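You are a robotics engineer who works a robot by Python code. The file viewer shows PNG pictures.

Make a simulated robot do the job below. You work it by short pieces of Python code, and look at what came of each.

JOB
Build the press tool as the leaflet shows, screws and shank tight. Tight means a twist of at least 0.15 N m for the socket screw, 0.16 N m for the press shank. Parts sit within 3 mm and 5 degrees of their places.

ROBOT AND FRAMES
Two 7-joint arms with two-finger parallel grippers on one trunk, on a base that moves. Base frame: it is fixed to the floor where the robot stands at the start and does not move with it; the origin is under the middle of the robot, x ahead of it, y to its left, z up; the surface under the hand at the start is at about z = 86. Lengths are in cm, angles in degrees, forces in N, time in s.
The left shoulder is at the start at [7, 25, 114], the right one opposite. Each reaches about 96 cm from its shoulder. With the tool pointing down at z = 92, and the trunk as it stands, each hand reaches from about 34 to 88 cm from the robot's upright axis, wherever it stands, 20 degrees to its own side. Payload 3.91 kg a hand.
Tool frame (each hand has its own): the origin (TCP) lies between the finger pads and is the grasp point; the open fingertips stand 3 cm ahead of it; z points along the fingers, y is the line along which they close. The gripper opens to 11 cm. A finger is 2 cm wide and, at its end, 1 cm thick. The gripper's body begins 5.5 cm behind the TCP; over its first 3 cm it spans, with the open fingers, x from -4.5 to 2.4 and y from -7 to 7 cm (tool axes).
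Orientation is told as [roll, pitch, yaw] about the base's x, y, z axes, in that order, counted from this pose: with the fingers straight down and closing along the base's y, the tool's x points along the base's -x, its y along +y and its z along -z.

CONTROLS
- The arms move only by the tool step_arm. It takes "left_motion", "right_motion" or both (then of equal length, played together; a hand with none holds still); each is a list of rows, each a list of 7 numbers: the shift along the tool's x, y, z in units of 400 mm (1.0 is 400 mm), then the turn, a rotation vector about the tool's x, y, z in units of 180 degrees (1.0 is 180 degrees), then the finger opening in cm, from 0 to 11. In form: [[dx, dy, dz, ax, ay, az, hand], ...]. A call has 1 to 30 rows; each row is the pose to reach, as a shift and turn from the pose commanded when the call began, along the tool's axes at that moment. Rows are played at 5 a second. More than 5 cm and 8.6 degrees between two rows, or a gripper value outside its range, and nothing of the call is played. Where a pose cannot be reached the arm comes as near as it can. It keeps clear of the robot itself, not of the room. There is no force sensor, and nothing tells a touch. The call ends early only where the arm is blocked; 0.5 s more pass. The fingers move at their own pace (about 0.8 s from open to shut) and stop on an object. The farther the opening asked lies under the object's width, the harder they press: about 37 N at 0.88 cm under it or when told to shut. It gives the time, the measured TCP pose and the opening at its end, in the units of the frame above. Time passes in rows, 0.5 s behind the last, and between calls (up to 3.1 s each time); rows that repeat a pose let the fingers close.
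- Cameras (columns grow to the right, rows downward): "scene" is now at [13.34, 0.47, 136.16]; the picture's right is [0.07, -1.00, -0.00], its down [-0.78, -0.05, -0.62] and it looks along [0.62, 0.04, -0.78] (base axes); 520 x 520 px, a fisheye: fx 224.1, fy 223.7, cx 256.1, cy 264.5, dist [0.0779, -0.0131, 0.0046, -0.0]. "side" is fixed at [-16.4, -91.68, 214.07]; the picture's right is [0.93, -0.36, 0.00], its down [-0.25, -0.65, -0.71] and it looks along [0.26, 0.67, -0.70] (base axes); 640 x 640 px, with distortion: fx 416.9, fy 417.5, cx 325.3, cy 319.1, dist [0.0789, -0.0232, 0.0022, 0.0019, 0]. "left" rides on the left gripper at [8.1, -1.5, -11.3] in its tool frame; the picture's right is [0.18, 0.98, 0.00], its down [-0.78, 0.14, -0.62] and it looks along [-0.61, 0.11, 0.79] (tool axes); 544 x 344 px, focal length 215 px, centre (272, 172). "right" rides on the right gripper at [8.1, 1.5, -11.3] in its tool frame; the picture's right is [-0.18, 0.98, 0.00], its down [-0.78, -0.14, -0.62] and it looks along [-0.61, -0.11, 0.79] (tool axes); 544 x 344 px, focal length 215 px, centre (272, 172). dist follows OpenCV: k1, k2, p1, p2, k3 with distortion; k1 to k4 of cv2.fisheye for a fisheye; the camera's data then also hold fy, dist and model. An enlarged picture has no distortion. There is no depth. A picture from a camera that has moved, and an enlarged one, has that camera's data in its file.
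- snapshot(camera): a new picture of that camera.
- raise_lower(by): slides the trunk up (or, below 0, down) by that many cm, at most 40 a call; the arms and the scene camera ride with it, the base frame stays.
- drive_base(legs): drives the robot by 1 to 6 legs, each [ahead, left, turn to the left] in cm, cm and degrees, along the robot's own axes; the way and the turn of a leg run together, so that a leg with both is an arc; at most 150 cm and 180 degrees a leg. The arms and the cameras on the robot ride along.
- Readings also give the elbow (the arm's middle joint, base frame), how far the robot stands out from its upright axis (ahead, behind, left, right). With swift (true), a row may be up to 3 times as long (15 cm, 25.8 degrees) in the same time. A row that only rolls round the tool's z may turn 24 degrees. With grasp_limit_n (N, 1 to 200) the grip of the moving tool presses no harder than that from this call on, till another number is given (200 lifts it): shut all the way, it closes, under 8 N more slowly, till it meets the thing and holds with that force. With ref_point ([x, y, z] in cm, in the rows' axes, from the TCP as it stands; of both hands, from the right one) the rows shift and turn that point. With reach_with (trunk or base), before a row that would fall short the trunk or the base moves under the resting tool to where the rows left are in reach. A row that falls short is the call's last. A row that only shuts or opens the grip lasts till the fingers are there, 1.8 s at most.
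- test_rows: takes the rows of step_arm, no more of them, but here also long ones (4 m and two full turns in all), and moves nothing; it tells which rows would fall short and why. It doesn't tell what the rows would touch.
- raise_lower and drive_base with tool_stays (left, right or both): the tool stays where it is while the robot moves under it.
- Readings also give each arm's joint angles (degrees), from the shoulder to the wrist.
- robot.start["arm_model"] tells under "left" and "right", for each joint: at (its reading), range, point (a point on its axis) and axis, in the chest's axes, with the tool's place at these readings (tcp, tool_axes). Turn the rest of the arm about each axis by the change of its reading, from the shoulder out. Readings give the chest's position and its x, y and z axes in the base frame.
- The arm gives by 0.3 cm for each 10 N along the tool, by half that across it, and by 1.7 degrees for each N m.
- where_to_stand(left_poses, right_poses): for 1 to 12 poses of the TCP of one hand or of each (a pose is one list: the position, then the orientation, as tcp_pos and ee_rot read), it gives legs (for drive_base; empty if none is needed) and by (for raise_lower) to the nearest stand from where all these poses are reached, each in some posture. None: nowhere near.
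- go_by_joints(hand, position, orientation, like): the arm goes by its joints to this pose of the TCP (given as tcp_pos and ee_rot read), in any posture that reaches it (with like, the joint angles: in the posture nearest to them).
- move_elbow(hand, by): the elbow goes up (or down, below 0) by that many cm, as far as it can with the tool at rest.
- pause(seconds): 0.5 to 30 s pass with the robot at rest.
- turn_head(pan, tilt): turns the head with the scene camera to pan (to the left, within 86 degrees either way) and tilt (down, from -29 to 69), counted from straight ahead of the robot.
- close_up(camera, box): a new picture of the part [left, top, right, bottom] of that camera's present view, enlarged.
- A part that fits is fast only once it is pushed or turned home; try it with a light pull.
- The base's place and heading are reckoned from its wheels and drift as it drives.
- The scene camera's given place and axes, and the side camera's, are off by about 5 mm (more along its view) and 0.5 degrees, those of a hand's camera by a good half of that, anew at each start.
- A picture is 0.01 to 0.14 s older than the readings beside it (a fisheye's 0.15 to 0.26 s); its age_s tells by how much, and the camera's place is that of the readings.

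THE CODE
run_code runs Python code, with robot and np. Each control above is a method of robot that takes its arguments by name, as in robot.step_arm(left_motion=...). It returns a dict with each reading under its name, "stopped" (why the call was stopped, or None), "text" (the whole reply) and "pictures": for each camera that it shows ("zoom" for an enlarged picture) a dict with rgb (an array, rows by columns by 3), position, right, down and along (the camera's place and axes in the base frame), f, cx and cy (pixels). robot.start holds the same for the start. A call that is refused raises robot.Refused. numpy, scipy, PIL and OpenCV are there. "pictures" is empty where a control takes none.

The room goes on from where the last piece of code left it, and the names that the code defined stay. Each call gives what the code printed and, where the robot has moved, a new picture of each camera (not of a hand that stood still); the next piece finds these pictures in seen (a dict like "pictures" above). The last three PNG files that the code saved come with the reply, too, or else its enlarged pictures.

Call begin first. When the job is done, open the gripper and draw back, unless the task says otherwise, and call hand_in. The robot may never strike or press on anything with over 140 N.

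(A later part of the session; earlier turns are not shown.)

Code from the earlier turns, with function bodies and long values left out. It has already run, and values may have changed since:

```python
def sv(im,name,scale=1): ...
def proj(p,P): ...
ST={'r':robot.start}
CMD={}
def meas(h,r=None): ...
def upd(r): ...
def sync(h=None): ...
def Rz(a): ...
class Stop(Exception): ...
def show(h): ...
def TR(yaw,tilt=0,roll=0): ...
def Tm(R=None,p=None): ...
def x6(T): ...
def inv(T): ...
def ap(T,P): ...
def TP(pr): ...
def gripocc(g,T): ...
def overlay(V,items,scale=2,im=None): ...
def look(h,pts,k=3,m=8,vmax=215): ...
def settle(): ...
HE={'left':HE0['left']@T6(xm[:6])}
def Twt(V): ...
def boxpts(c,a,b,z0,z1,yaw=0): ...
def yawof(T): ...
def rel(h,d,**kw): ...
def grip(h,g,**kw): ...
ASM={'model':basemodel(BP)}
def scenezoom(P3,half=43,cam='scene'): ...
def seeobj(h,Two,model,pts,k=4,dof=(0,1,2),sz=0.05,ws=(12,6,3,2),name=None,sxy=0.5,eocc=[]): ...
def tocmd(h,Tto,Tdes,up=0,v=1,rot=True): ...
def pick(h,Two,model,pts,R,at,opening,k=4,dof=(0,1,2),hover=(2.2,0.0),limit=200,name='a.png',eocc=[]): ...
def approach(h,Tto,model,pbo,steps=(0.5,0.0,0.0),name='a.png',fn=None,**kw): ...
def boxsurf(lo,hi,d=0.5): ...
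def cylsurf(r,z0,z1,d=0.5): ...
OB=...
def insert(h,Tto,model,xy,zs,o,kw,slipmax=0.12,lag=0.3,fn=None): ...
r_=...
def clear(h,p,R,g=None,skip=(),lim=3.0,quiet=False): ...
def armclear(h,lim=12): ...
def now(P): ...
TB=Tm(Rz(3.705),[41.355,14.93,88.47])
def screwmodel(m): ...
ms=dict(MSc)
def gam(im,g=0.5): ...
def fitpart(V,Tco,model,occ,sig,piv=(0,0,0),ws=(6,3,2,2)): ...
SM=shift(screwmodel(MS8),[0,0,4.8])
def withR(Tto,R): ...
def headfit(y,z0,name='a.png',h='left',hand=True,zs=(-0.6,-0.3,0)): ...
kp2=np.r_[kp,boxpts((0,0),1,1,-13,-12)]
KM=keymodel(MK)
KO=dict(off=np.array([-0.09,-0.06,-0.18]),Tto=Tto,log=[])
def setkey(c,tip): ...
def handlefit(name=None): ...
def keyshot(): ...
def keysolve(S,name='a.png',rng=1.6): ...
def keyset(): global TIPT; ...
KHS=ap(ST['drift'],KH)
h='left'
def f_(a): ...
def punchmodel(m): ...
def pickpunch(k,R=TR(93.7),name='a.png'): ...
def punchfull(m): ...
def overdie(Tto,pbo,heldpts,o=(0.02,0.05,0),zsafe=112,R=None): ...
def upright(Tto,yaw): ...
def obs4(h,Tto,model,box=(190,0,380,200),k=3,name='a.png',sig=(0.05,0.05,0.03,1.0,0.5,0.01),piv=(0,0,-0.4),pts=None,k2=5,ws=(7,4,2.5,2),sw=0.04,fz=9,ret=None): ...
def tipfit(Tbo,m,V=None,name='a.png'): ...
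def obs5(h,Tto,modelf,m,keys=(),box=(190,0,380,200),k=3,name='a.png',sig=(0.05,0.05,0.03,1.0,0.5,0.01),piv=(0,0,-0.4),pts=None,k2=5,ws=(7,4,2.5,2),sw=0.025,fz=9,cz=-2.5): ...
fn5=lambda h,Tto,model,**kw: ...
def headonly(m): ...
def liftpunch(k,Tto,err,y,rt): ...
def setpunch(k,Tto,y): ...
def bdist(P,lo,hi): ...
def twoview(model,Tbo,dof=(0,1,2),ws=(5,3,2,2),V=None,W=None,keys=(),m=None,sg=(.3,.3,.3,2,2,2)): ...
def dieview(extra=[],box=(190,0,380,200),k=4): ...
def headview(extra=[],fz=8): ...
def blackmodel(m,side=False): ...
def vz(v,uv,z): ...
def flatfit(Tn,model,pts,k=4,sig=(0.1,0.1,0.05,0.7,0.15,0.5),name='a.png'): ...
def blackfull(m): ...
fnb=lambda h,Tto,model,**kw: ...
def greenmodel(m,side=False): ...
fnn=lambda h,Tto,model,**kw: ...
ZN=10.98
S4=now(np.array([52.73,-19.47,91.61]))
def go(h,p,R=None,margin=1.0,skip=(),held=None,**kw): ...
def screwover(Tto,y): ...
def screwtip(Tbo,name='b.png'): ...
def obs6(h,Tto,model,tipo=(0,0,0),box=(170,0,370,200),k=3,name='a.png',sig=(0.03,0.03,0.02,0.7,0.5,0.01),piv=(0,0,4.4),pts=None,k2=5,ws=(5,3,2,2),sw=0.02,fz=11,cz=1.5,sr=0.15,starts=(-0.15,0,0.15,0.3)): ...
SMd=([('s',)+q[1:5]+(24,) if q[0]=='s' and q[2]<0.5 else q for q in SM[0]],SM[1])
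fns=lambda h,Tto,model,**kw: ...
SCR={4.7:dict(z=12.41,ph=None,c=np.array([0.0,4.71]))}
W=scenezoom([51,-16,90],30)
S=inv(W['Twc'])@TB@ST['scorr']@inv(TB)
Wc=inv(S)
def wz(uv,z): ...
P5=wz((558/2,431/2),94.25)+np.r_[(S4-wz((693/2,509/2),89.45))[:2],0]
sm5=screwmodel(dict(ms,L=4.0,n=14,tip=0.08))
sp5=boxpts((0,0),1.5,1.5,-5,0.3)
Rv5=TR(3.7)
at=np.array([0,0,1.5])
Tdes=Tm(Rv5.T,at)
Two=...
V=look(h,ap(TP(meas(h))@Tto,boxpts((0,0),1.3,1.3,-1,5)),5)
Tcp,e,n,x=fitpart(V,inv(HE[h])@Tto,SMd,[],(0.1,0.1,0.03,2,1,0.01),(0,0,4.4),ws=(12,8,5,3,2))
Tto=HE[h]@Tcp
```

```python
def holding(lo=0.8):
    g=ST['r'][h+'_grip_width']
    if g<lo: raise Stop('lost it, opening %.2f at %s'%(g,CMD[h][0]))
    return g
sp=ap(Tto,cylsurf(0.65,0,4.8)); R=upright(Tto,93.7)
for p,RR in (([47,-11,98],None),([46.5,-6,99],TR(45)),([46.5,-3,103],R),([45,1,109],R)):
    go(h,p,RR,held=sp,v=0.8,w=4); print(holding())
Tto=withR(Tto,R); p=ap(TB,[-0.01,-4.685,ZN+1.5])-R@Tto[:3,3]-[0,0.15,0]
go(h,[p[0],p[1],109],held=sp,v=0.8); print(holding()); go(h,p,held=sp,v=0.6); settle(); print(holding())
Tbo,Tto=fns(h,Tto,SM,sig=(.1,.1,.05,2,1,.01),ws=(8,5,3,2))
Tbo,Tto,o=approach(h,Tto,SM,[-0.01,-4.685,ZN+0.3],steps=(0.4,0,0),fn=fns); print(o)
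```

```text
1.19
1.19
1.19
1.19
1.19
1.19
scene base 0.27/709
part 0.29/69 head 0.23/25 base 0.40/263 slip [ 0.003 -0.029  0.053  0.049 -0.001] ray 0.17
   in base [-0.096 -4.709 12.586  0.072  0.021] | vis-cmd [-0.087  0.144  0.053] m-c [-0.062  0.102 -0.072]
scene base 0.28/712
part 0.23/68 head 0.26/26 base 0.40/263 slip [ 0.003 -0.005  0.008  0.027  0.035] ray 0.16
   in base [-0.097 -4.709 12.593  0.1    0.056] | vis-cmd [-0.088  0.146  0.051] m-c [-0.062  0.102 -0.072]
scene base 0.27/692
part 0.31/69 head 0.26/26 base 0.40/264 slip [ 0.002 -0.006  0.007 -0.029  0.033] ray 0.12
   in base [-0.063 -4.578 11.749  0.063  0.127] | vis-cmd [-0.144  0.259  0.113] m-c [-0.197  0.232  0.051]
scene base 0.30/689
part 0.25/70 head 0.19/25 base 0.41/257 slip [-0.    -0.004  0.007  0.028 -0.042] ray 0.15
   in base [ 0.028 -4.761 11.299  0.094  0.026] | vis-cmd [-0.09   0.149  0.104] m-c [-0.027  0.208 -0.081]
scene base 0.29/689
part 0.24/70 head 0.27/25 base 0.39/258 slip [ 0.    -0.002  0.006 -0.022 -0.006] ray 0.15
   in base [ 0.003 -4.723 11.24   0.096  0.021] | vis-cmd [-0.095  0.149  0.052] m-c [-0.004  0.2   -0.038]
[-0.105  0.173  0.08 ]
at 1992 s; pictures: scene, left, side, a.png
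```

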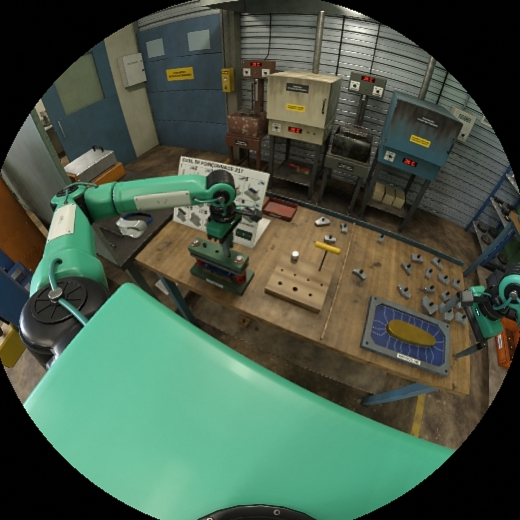

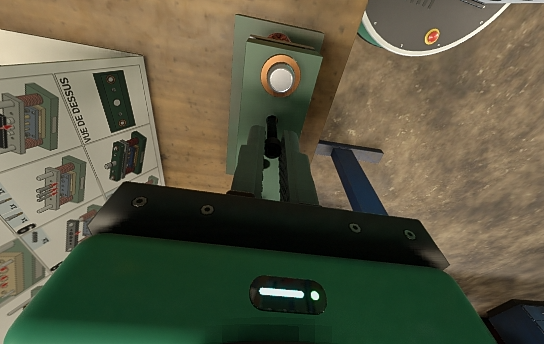

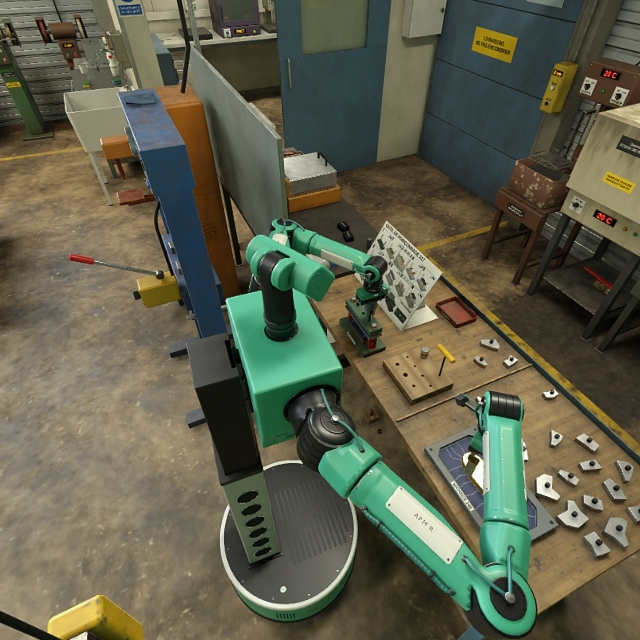

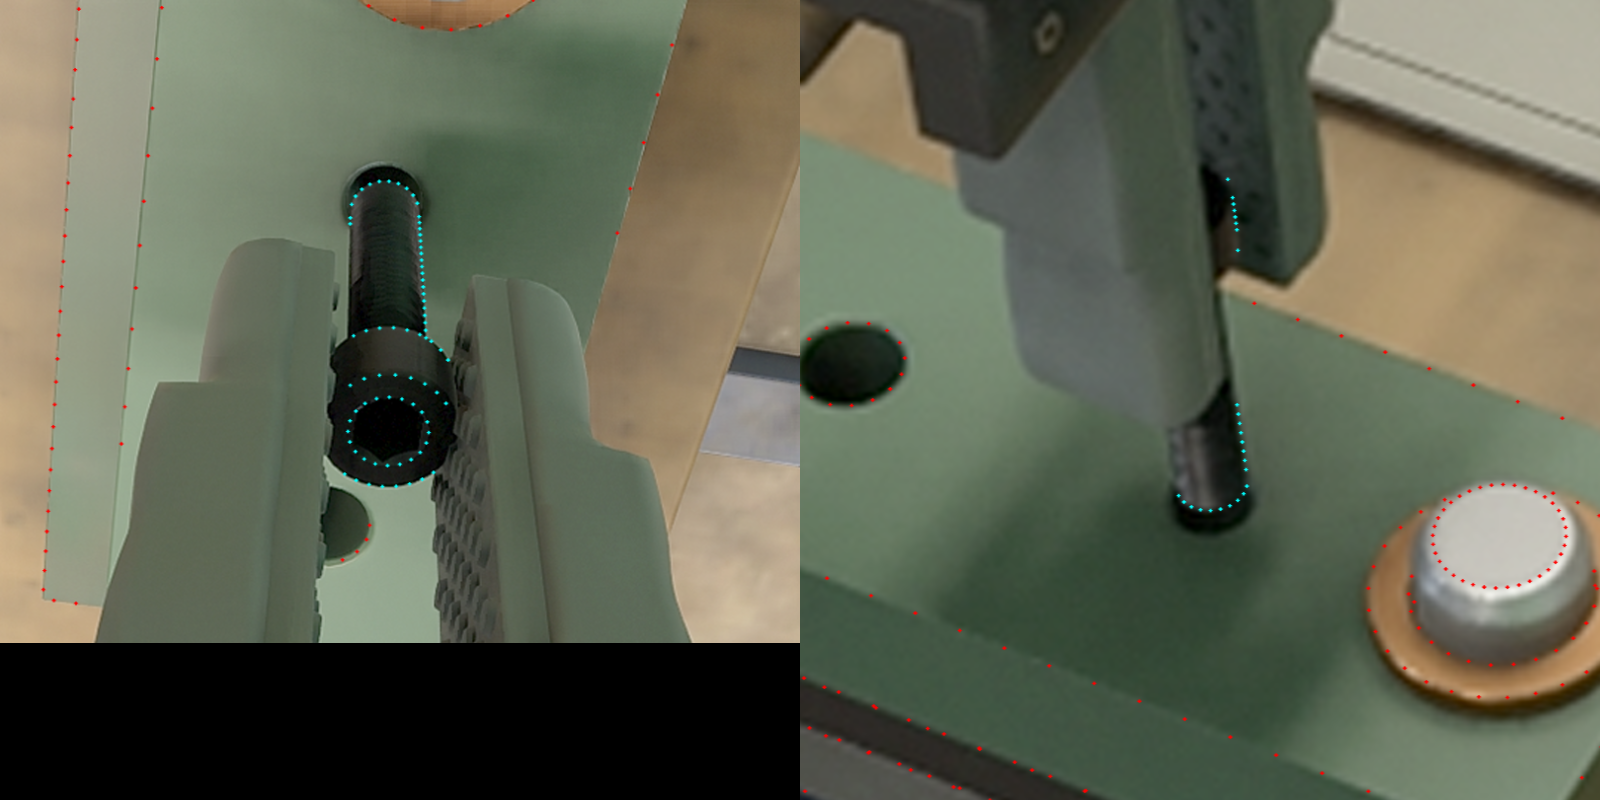

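```python
ikw=dict(starts=(0.15,),r0=0.15,sr=0.03,sig=(0.03,0.03,0.02,0.5,0.3,0.01))
Tbo,Tto,ok=insert(h,Tto,SM,(-0.01,-4.685),[10.7,10.0,9.2,8.55,8.05],o,ikw,fn=fns,lag=0.25); print(ok)
if ok:
    print(grip(h,1.6)); print(grip(h,3,grasp_limit_n=200)); rel(h,[0,0,3],v=0.7); rel(h,[0,0,6],v=1.5); go(h,[46,-2,112]); settle()
    T=headfit(-4.685,12.45,name='b.png',zs=(-0.2,0,0.2))
```

```text
scene base 0.27/678
part 0.26/61 head 0.14/15 base 0.41/258 slip [ 0.    -0.002  0.002  0.073  0.045] ray 0.15
   in base [ 0.115 -4.734 10.793  0.162  0.154] | vis-cmd [0.037 0.127 0.171] m-c [-0.037  0.204  0.01 ]
scene base 0.29/668
part 0.29/53 head 0.26/10 base 0.42/259 slip [ 0.002 -0.003  0.004 -0.057 -0.028] ray 0.15
   in base [ 0.006 -4.801 10.006  0.131  0.054] | vis-cmd [-0.083  0.059  0.127] m-c [-0.061  0.087  0.037]
scene base 0.27/665
part 0.27/48 head 0.68/7 base 0.43/261 slip [-0.002 -0.002  0.004 -0.128  0.002] ray 0.15
   in base [ 0.113 -4.844  9.201 -0.024  0.085] | vis-cmd [0.035 0.031 0.123] m-c [-0.006  0.15   0.103]
scene base 0.29/668
part 0.36/42 head 0.27/7 base 0.44/258 slip [ 0.001 -0.002  0.001 -0.108 -0.047] ray 0.15
   in base [ 0.119 -4.832  8.485 -0.115  0.066] | vis-cmd [0.037 0.04  0.059] m-c [0.023 0.008 0.045]
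scene base 0.28/664
part 0.36/41 head 0.56/7 base 0.43/257 slip [ 0.002 -0.    -0.001 -0.119 -0.051] ray 0.14
   in base [ 0.113 -4.795  8.015 -0.258 -0.06 ] | vis-cmd [0.018 0.078 0.057] m-c [-0.032  0.068  0.003]
True
1.56
2.98
scene base 0.29/720
head top [ 0.002 -4.692 12.42 ] score 42.0/73
at 2008 s; pictures: scene, left, side, a.png, b.png
```

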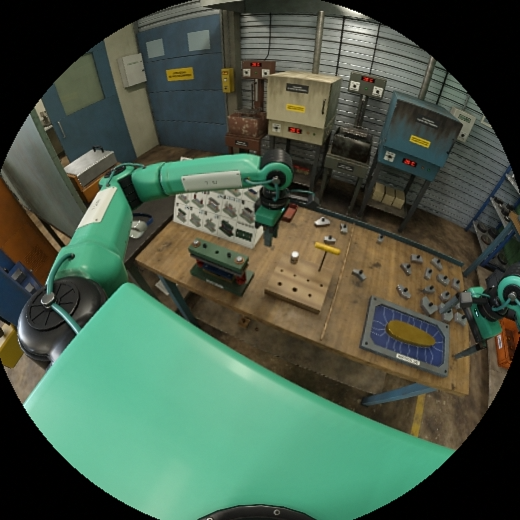

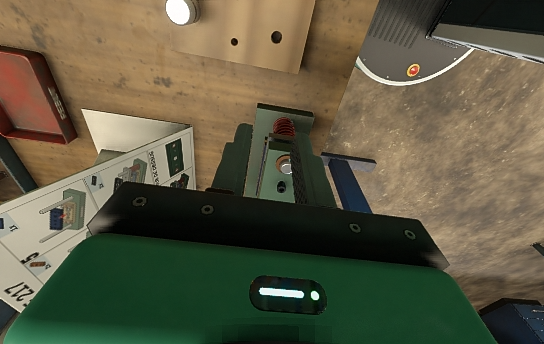

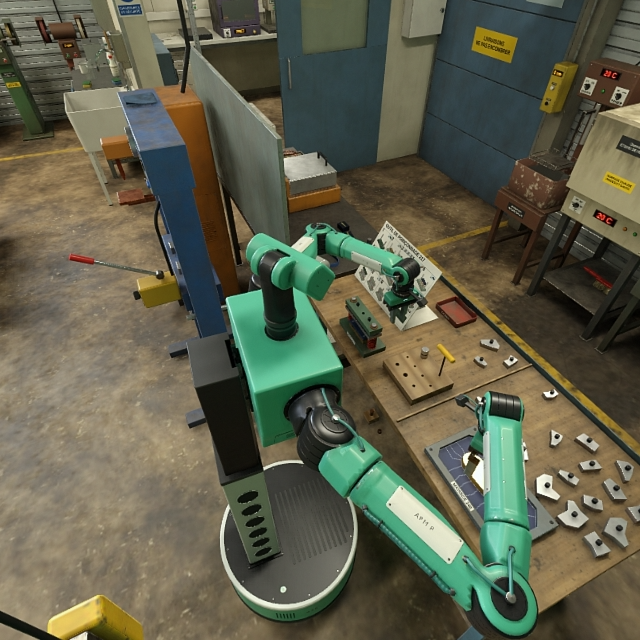

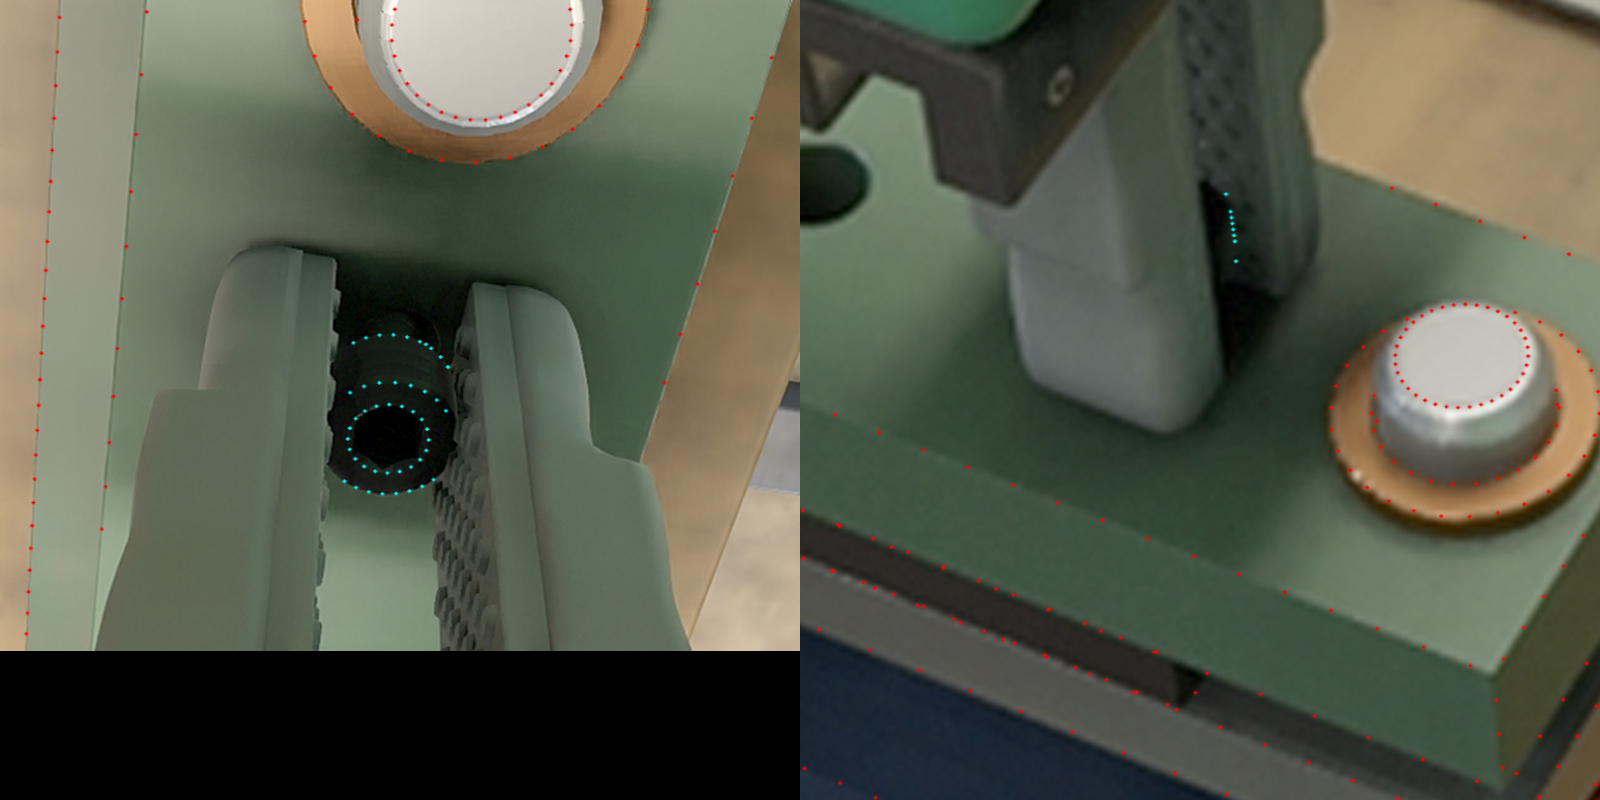

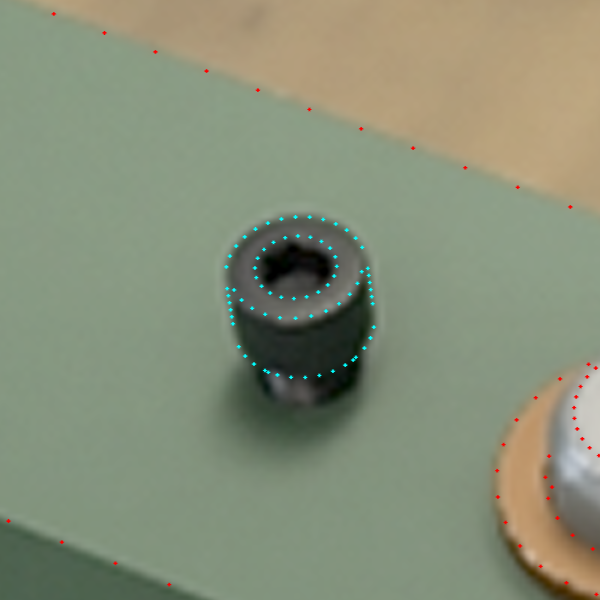

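```python
SCR[-4.7]=dict(z=12.42,ph=None,c=np.array([0.0,-4.69])); ASM['model']=ASM['m11']
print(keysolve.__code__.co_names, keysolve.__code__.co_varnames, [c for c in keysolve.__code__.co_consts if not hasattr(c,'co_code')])
import dis
ins=list(dis.get_instructions(keysolve)); print([(i.opname,i.argval) for i in ins[-25:] if not hasattr(i.argval,'co_code')])
print([(i.opname,i.argval) for i in ins if i.opname.startswith('STORE_') and i.opname!='STORE_FAST'])
upd(robot.raise_lower(by=6)); settle(); sync(); show(h)
KH=now(KHS); print(KH)
Tkey=Tm(Rz(93.7),KH+[0.0,-0.2,102.22-89.45]); Rk0=TR(93.7)
go(h,[52,-10,116],Rk0,grip=5); go(h,[KH[0],KH[1],114]); go(h,Tkey[:3,3]+[0,0,5.5]); settle(); armclear(h)
print(type(kp2),np.shape(kp2))
Tto=seeobj(h,Tkey,KM,kp2,3,dof=(0,1,5),name='a.png',ws=(20,12,6,3,2)); Tkey=Twt(ST['V'])@Tto; print(x6(Tkey))
```

```text
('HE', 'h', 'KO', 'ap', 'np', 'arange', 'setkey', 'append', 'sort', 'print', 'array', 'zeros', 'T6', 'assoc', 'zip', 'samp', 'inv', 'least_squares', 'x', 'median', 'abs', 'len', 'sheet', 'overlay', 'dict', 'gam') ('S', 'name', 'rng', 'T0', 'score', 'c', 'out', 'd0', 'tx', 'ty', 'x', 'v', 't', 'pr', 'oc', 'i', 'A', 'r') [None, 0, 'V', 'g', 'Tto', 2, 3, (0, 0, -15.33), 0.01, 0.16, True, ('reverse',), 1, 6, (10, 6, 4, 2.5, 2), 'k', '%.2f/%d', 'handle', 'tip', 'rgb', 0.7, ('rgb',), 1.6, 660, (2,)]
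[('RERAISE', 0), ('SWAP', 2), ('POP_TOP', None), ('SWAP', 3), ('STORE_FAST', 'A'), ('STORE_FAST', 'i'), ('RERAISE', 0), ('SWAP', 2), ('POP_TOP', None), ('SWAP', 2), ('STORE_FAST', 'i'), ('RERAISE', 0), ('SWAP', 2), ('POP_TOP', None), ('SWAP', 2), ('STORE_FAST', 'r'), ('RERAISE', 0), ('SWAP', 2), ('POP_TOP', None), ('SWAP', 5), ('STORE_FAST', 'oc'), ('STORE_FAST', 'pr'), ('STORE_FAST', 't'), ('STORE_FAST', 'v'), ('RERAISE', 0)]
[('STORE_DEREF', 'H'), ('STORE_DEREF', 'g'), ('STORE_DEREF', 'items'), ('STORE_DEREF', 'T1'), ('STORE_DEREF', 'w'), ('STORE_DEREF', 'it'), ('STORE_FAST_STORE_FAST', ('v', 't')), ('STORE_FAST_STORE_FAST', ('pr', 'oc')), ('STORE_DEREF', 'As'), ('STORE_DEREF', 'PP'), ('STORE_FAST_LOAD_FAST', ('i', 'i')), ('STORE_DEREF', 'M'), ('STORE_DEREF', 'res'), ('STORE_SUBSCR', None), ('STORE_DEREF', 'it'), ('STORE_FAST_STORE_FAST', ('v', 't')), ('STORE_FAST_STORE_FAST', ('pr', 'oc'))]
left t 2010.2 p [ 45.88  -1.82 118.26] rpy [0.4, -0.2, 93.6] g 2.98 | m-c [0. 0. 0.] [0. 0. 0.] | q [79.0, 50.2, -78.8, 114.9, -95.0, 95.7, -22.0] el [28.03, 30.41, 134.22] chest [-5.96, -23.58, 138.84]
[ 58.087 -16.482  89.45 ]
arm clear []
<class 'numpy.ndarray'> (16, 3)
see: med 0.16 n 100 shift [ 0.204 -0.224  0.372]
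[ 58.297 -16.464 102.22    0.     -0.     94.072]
at 2015 s; pictures: scene, right, left, side, a.png
```

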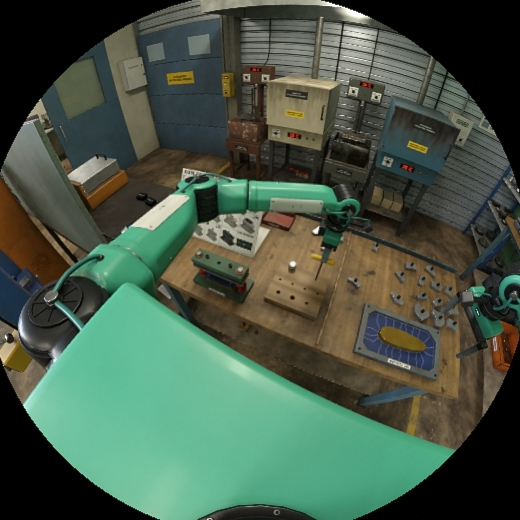

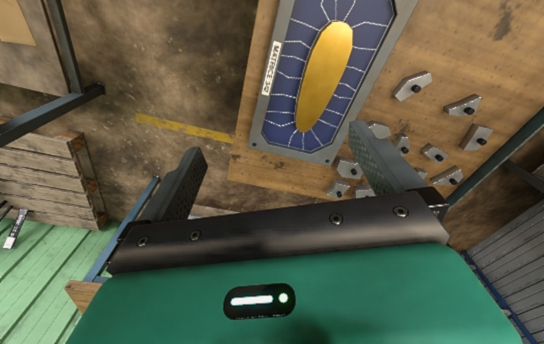

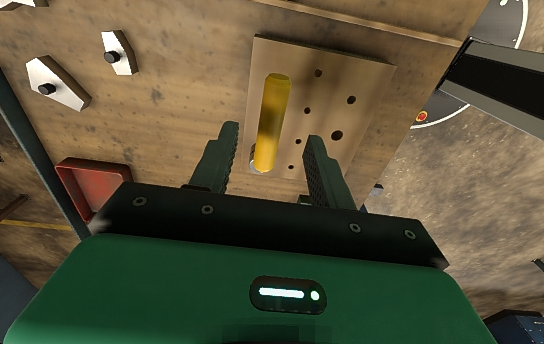

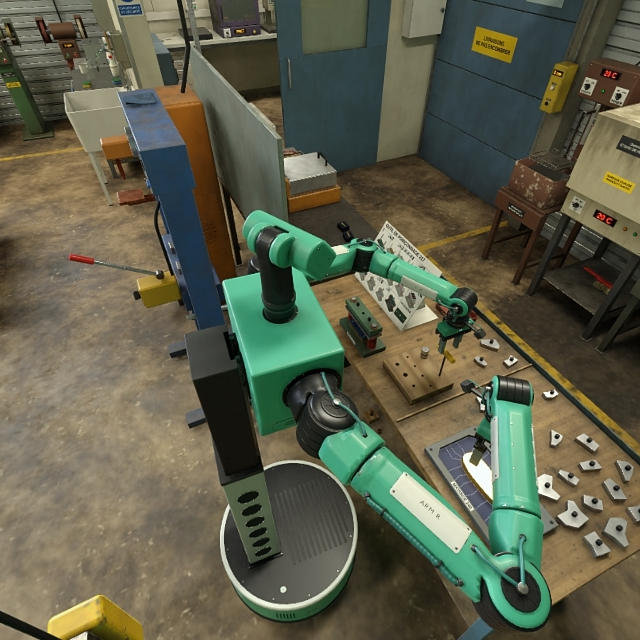

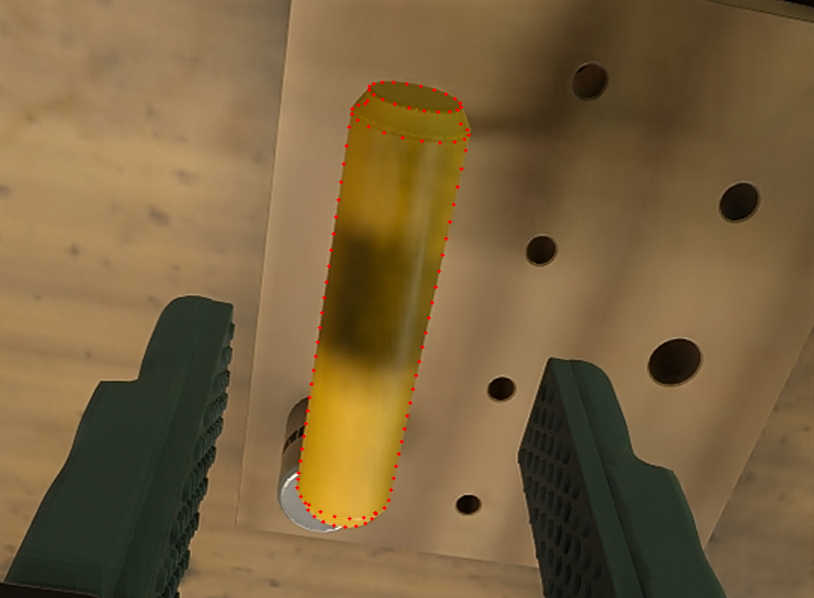

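```python
Rk0=TR(yawof(Tkey)); OB.pop('key',None)
Tto,Tdes=pick(h,Tkey,KM,kp2,Rk0,(0,0,0),4.0,k=3,dof=(0,1,5),hover=(3.0,0.8,0.0))
if np.linalg.norm(Tto[:2,3])<0.25:
    print(grip(h,0)); T0=handlefit(); print(T0[:3,3]); KHOME2=dict(T=TP(meas(h))@T0,cmd=CMD[h])
    for dz in (0.6,1.2,1.5,2.0):
        rel(h,[0,0,dz],v=0.25); settle(); T=handlefit(); print(dz,T[:3,3],ST['r'][h+'_grip_width'],meas(h)[0]-CMD[h][0])
        if abs(T[2,3]-T0[2,3])>0.25: break
    W=scenezoom(KH+[0,0,7],half=40); sv(gam(W['rgb'],0.7),'b.png',1.5)
```

```text
see: med 0.30 n 103 shift [-0.046  0.109 -0.008]
 in tool [ 0.102 -0.004  2.933]
see: med 0.44 n 77 shift [ 0.036 -0.091  0.154]
 in tool [-0.015 -0.031  0.791]
see: med 0.25 n 78 shift [-0.072  0.102 -0.003]
 in tool [ 0.003 -0.052  0.052] turn [-0.177 -0.16  -0.041]
left t 2019.6 p [ 58.13 -16.61 102.3 ] rpy [-0.2, 0.2, 94.1] g 3.97 | m-c [-0.214 -0.062  0.003] [-0.38 -0.01  0.  ] | q [70.7, 21.6, -86.2, 79.1, -107.3, 82.9, -27.3] el [37.01, 13.79, 126.28] chest [-5.8, -23.62, 138.7]
1.85
[ 0.044 -0.041 -0.019]
0.6 [ 0.029 -0.038 -0.003] 1.85 [-0.044 -0.062 -0.187]
1.2 [ 0.045 -0.035  0.017] 1.85 [-0.104 -0.222 -0.077]
1.5 [ 0.031 -0.026  0.036] 1.85 [-0.104 -0.142 -0.177]
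2.0 [ 0.036 -0.028  0.024] 1.85 [ 0.206 -0.112 -0.027]
at 2028 s; pictures: scene, left, side, a.png, b.png
```

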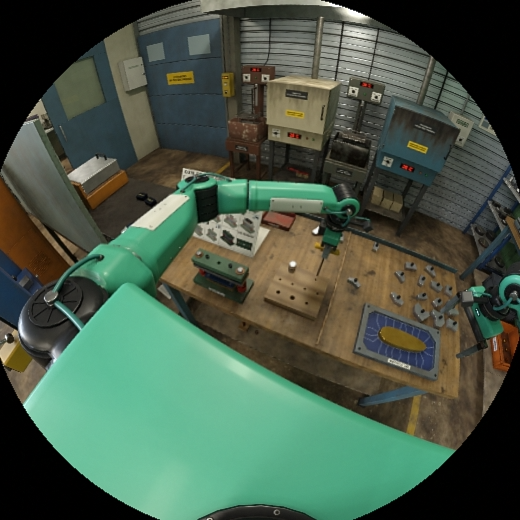

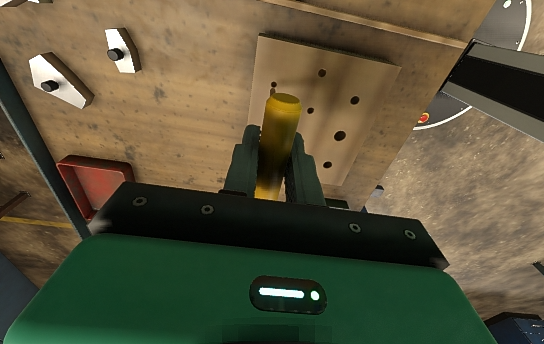

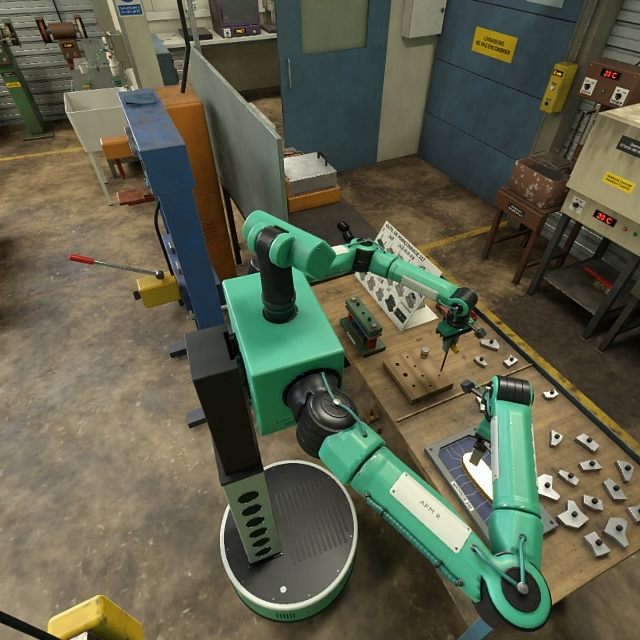

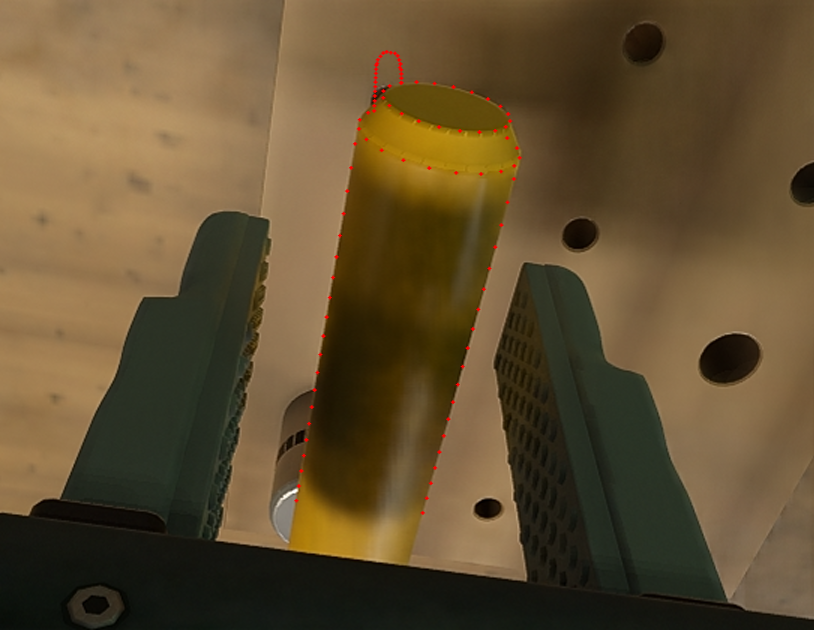

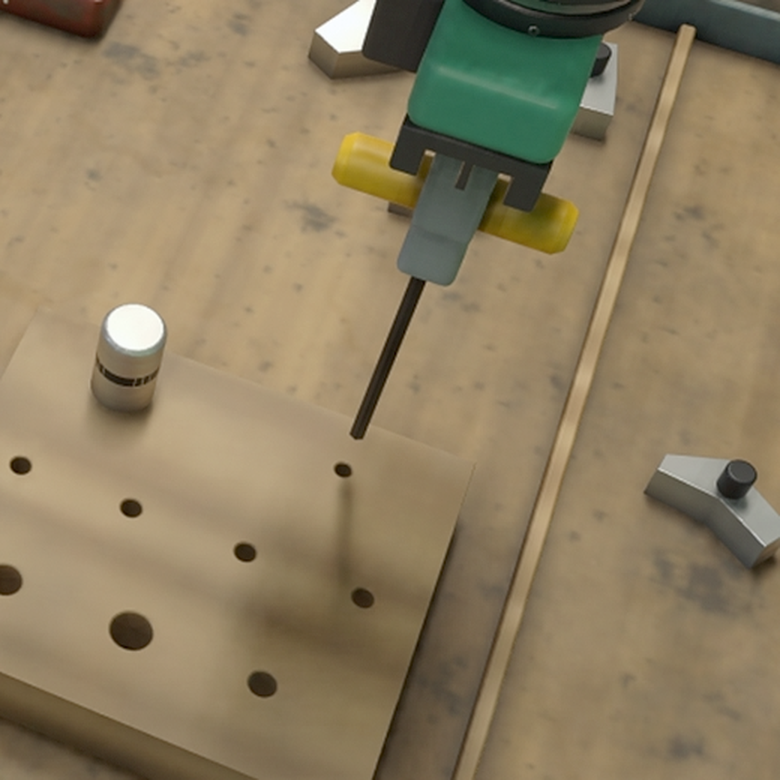

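```python
setkey(T[:3,3].copy(),np.array([0.0,0.0,15.35])); keyset()
held=ap(KO['Tto'],np.r_[cylsurf(0.35,-15.3,0),boxsurf((-4.2,-1,-1),(4.2,1,1))])
go(h,[CMD[h][0][0],CMD[h][0][1],120],held=held,v=1.2); print(holding(1.5)); go(h,[48,0,120],TR(93.7),held=held,v=1.2); print(holding(1.5))
go(h,ap(TB,[0,-4.7,15.2+15.33]),held=held,v=1.2); settle(); show(h); armclear(h); print(holding(1.5))
S=keyshot(); r_=keysolve(S); print(type(r_)); print(KO['Tto'][:3,3],ap(KO['Tto'],[0,0,-15.33]))
```

```text
1.85
1.84
left t 2039.4 p [ 41.42  10.33 118.83] rpy [0.2, 0.4, 93.9] g 1.84 | m-c [-0.005  0.041 -0.17 ] [-0.41  0.17  0.2 ] | q [75.6, 69.8, -75.1, 121.4, -93.3, 93.5, -34.7] el [16.25, 38.11, 135.94] chest [-5.97, -23.55, 139.12]
arm clear [(9.8, 'upper', 'partition'), (11.3, 'fore', 'partition')]
1.84
scene base 0.28/719
Traceback (most recent call last):
  File "code253", line 5, in <module>
    S=keyshot(); r_=keysolve(S); print(type(r_)); print(KO['Tto'][:3,3],ap(KO['Tto'],[0,0,-15.33]))
                    ~~~~~~~~^^^
KeyError: 0
at 2039 s; pictures: scene, left, side, 5736_zoom.png, 5737_zoom.png, 5739_zoom.png
```

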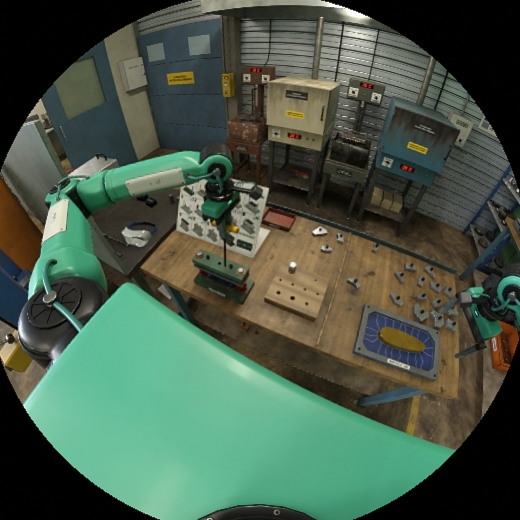

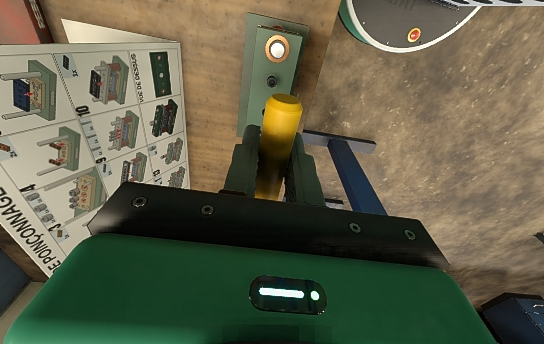

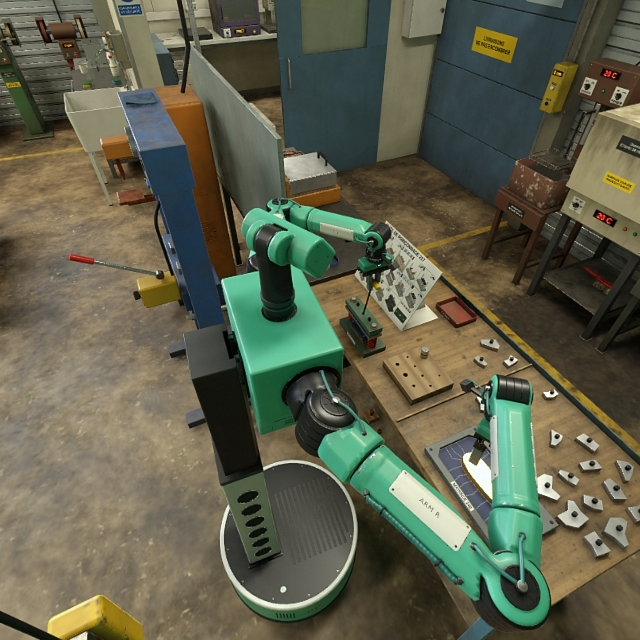

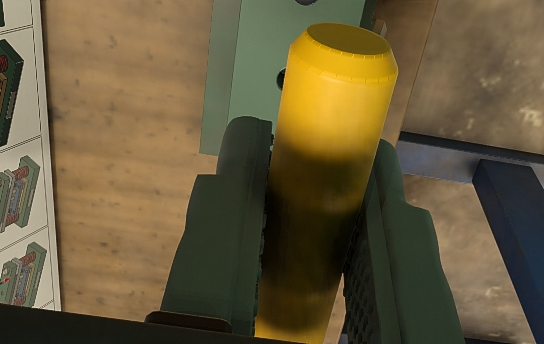

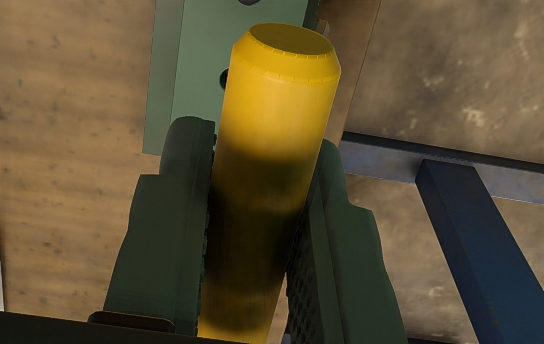

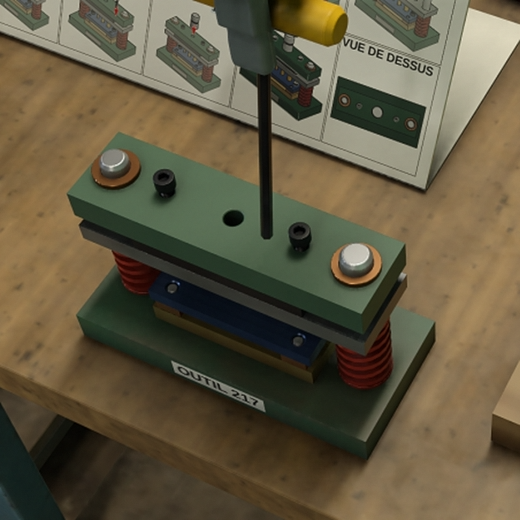

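```python
S1=S
go(h,CMD[h][0],TR(183.7),held=held,w=5); settle(); S2=keyshot()
r_=keysolve([S1,S2],rng=2.4); print(r_ if r_ is None else type(r_)); print(KO['Tto'][:3,3],ap(KO['Tto'],[0,0,-15.33]))
```

```text
scene base 0.29/716
[[72.303 -0.48   2.24 ]
 [71.653 -0.8    1.76 ]
 [70.405 -0.64   2.08 ]]
['0.20/108', '0.76/53', '0.71/80', '0.43/54'] handle [-0.027  0.033  0.116] tip [-0.394  2.376 15.261]
None
[-0.027  0.033  0.116] [-0.394  2.376 15.261]
at 2044 s; pictures: scene, left, side, a.png
```

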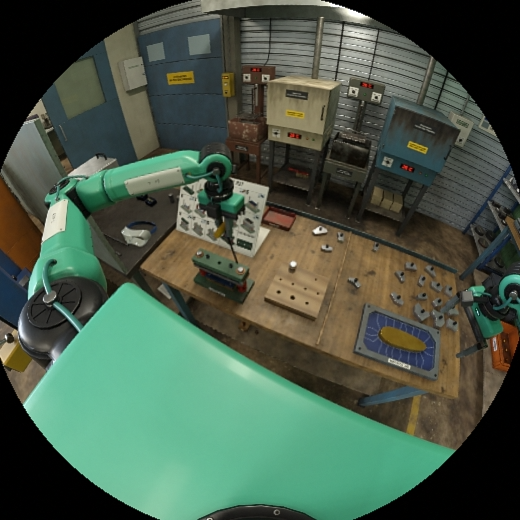

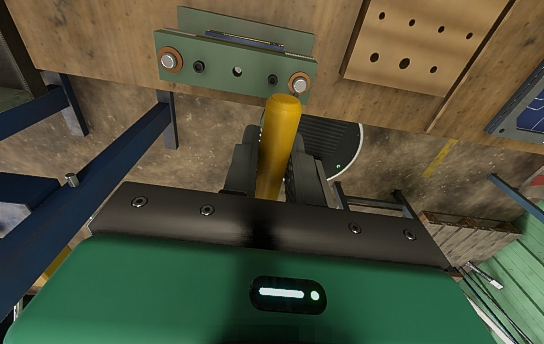

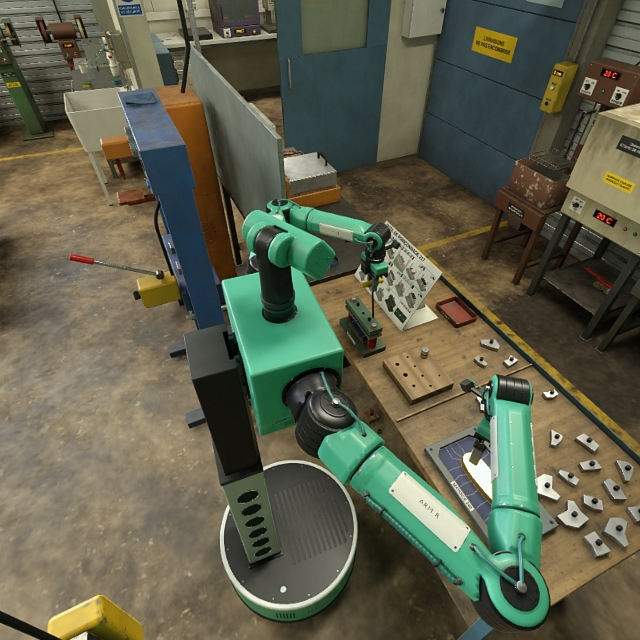

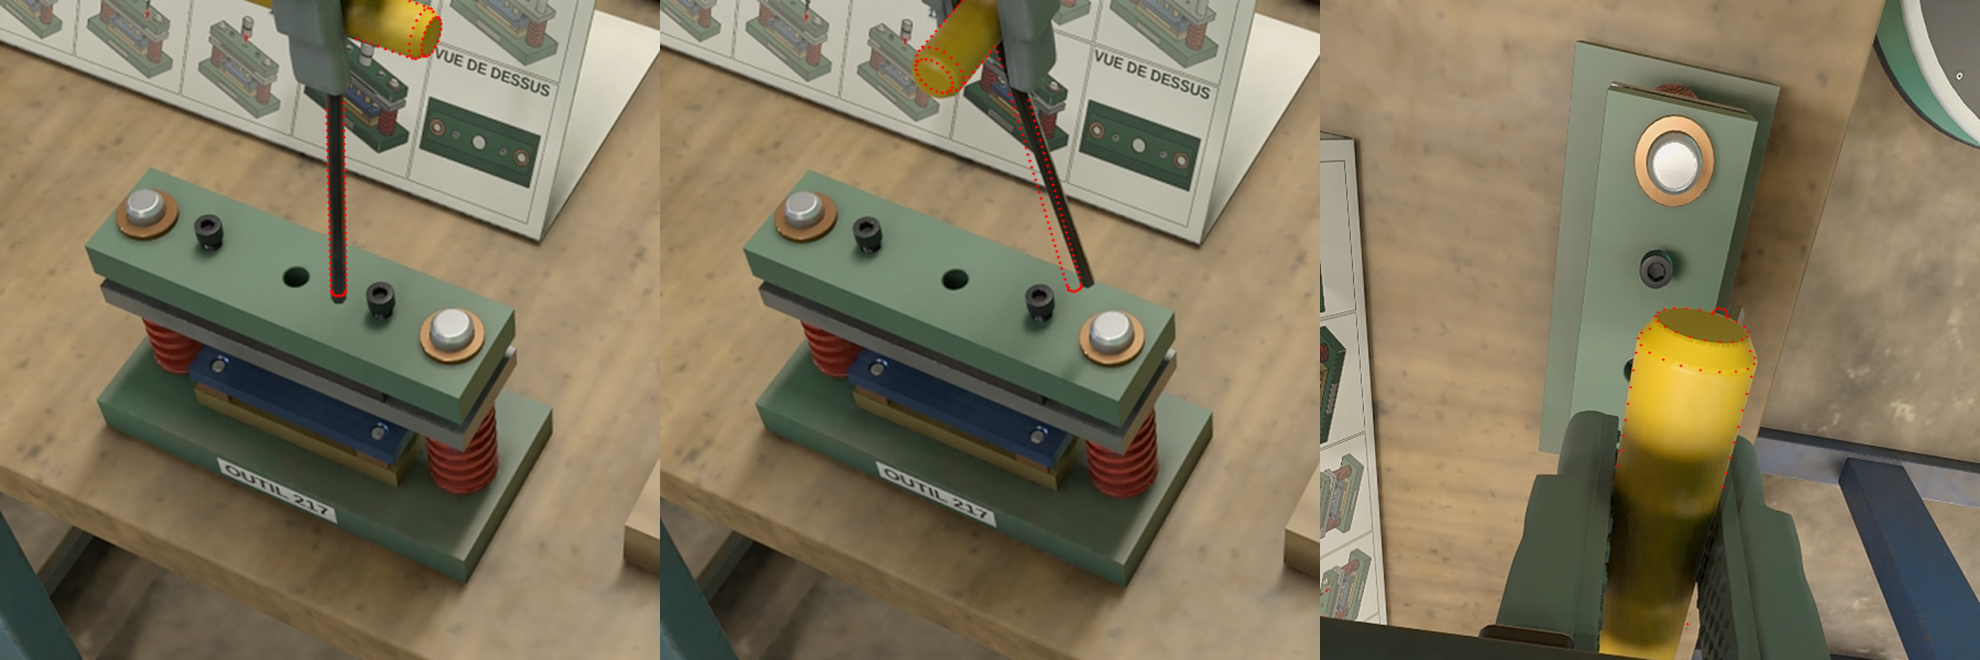

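```python
P=robot.snapshot(camera='scene')['pictures']['scene']; uv=proj(P,ap(TB,[0,-5,20])); box=[int(uv[0]-43),int(uv[1]-43),int(uv[0]+44),int(uv[1]+44)]
ims=[]
for i in range(3):
    ims.append(robot.close_up(camera='scene',box=box)['pictures']['zoom']['rgb']); T=handlefit(); print(ST['r']['clock'],ST['r'][h+'_grip_width'],T[:3,3])
    if i<2: upd(robot.pause(seconds=3))
sv(np.hstack(ims+[np.dstack([im.mean(2) for im in ims]).astype(np.uint8)])[:, :1560],'a.png'); sv(np.dstack([im.mean(2) for im in ims]).astype(np.uint8),'b.png',2)
```

```text
2043.9 1.84 [ 0.019 -0.026  0.014]
2046.9 1.84 [ 0.018 -0.024  0.018]
2049.9 1.84 [ 0.017 -0.023  0.021]
at 2050 s; pictures: scene, side, a.png, b.png
```

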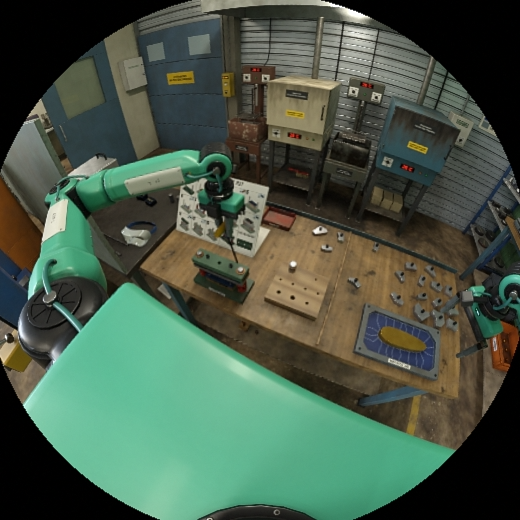

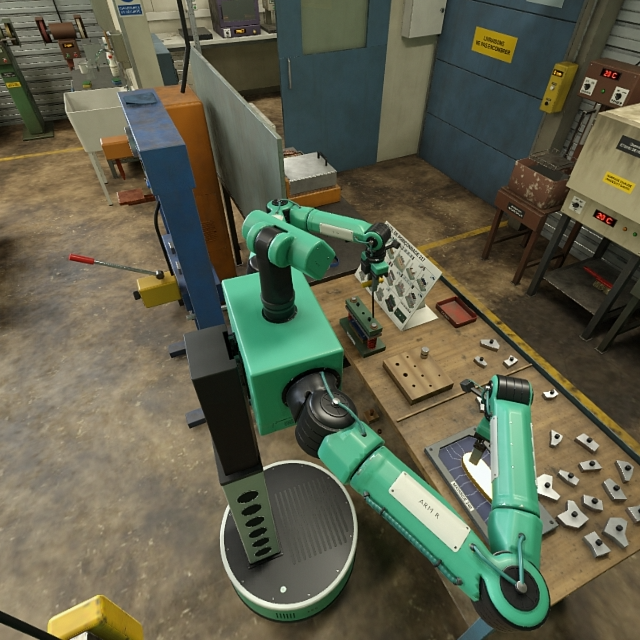

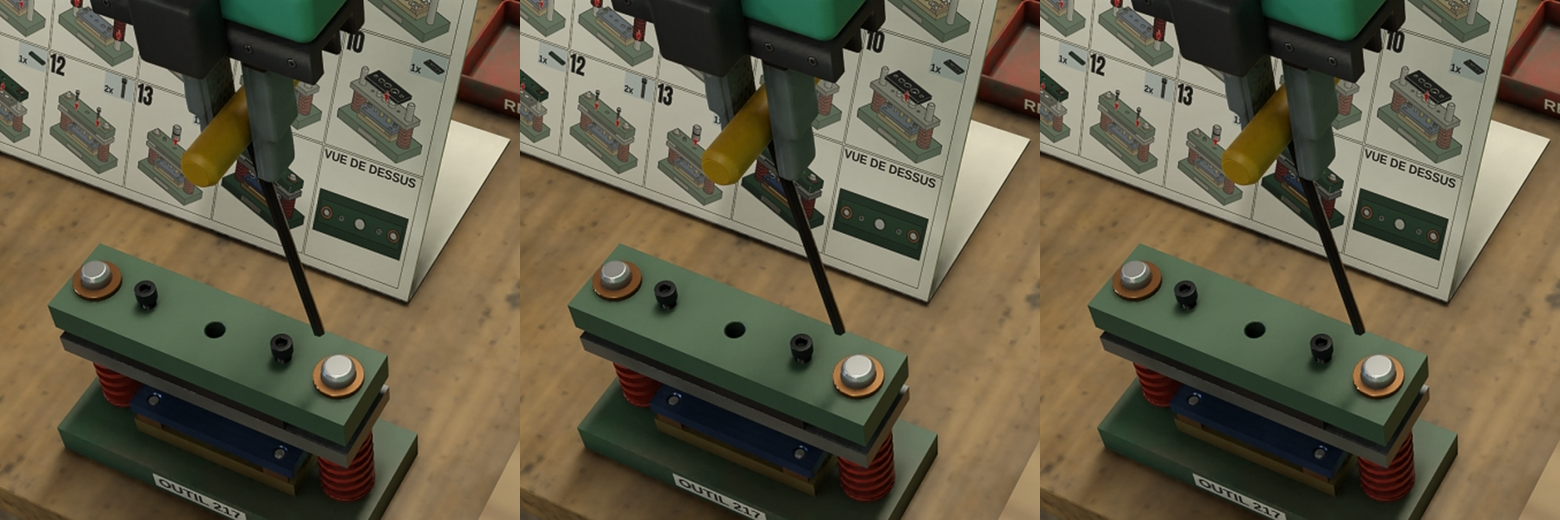

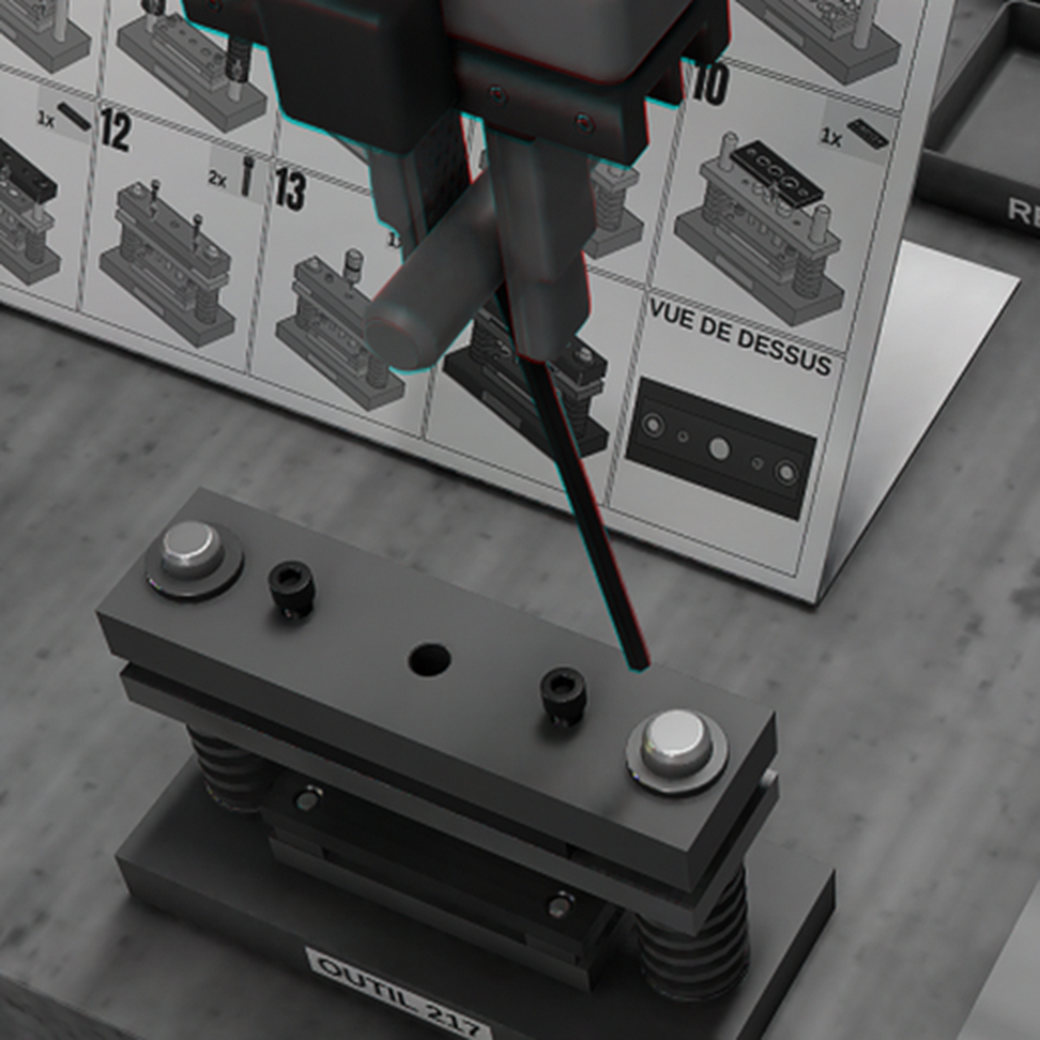

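```python
S2=keyshot()
go(h,CMD[h][0],TR(110),held=held,w=5); settle(); S3=keyshot()
go(h,CMD[h][0],TR(30),held=held,w=5); settle(); S4_=keyshot()
setkey(np.array([0.02,-0.02,0.02]),np.array([0,2.9,15.0]))
keysolve([S2,S3,S4_],rng=0.8)
```

```text
scene base 0.27/714
scene base 0.30/719
scene base 0.27/719
[[145.777  -0.16    0.   ]
 [114.301  -0.32    0.   ]
 [107.568   0.32    0.   ]]
['0.53/104', '0.52/66', '0.62/97', '0.62/67', '0.35/120', '0.32/67'] handle [-0.007  0.003  0.123] tip [-0.123  2.911 15.174]
at 2058 s; pictures: scene, left, side, a.png
```

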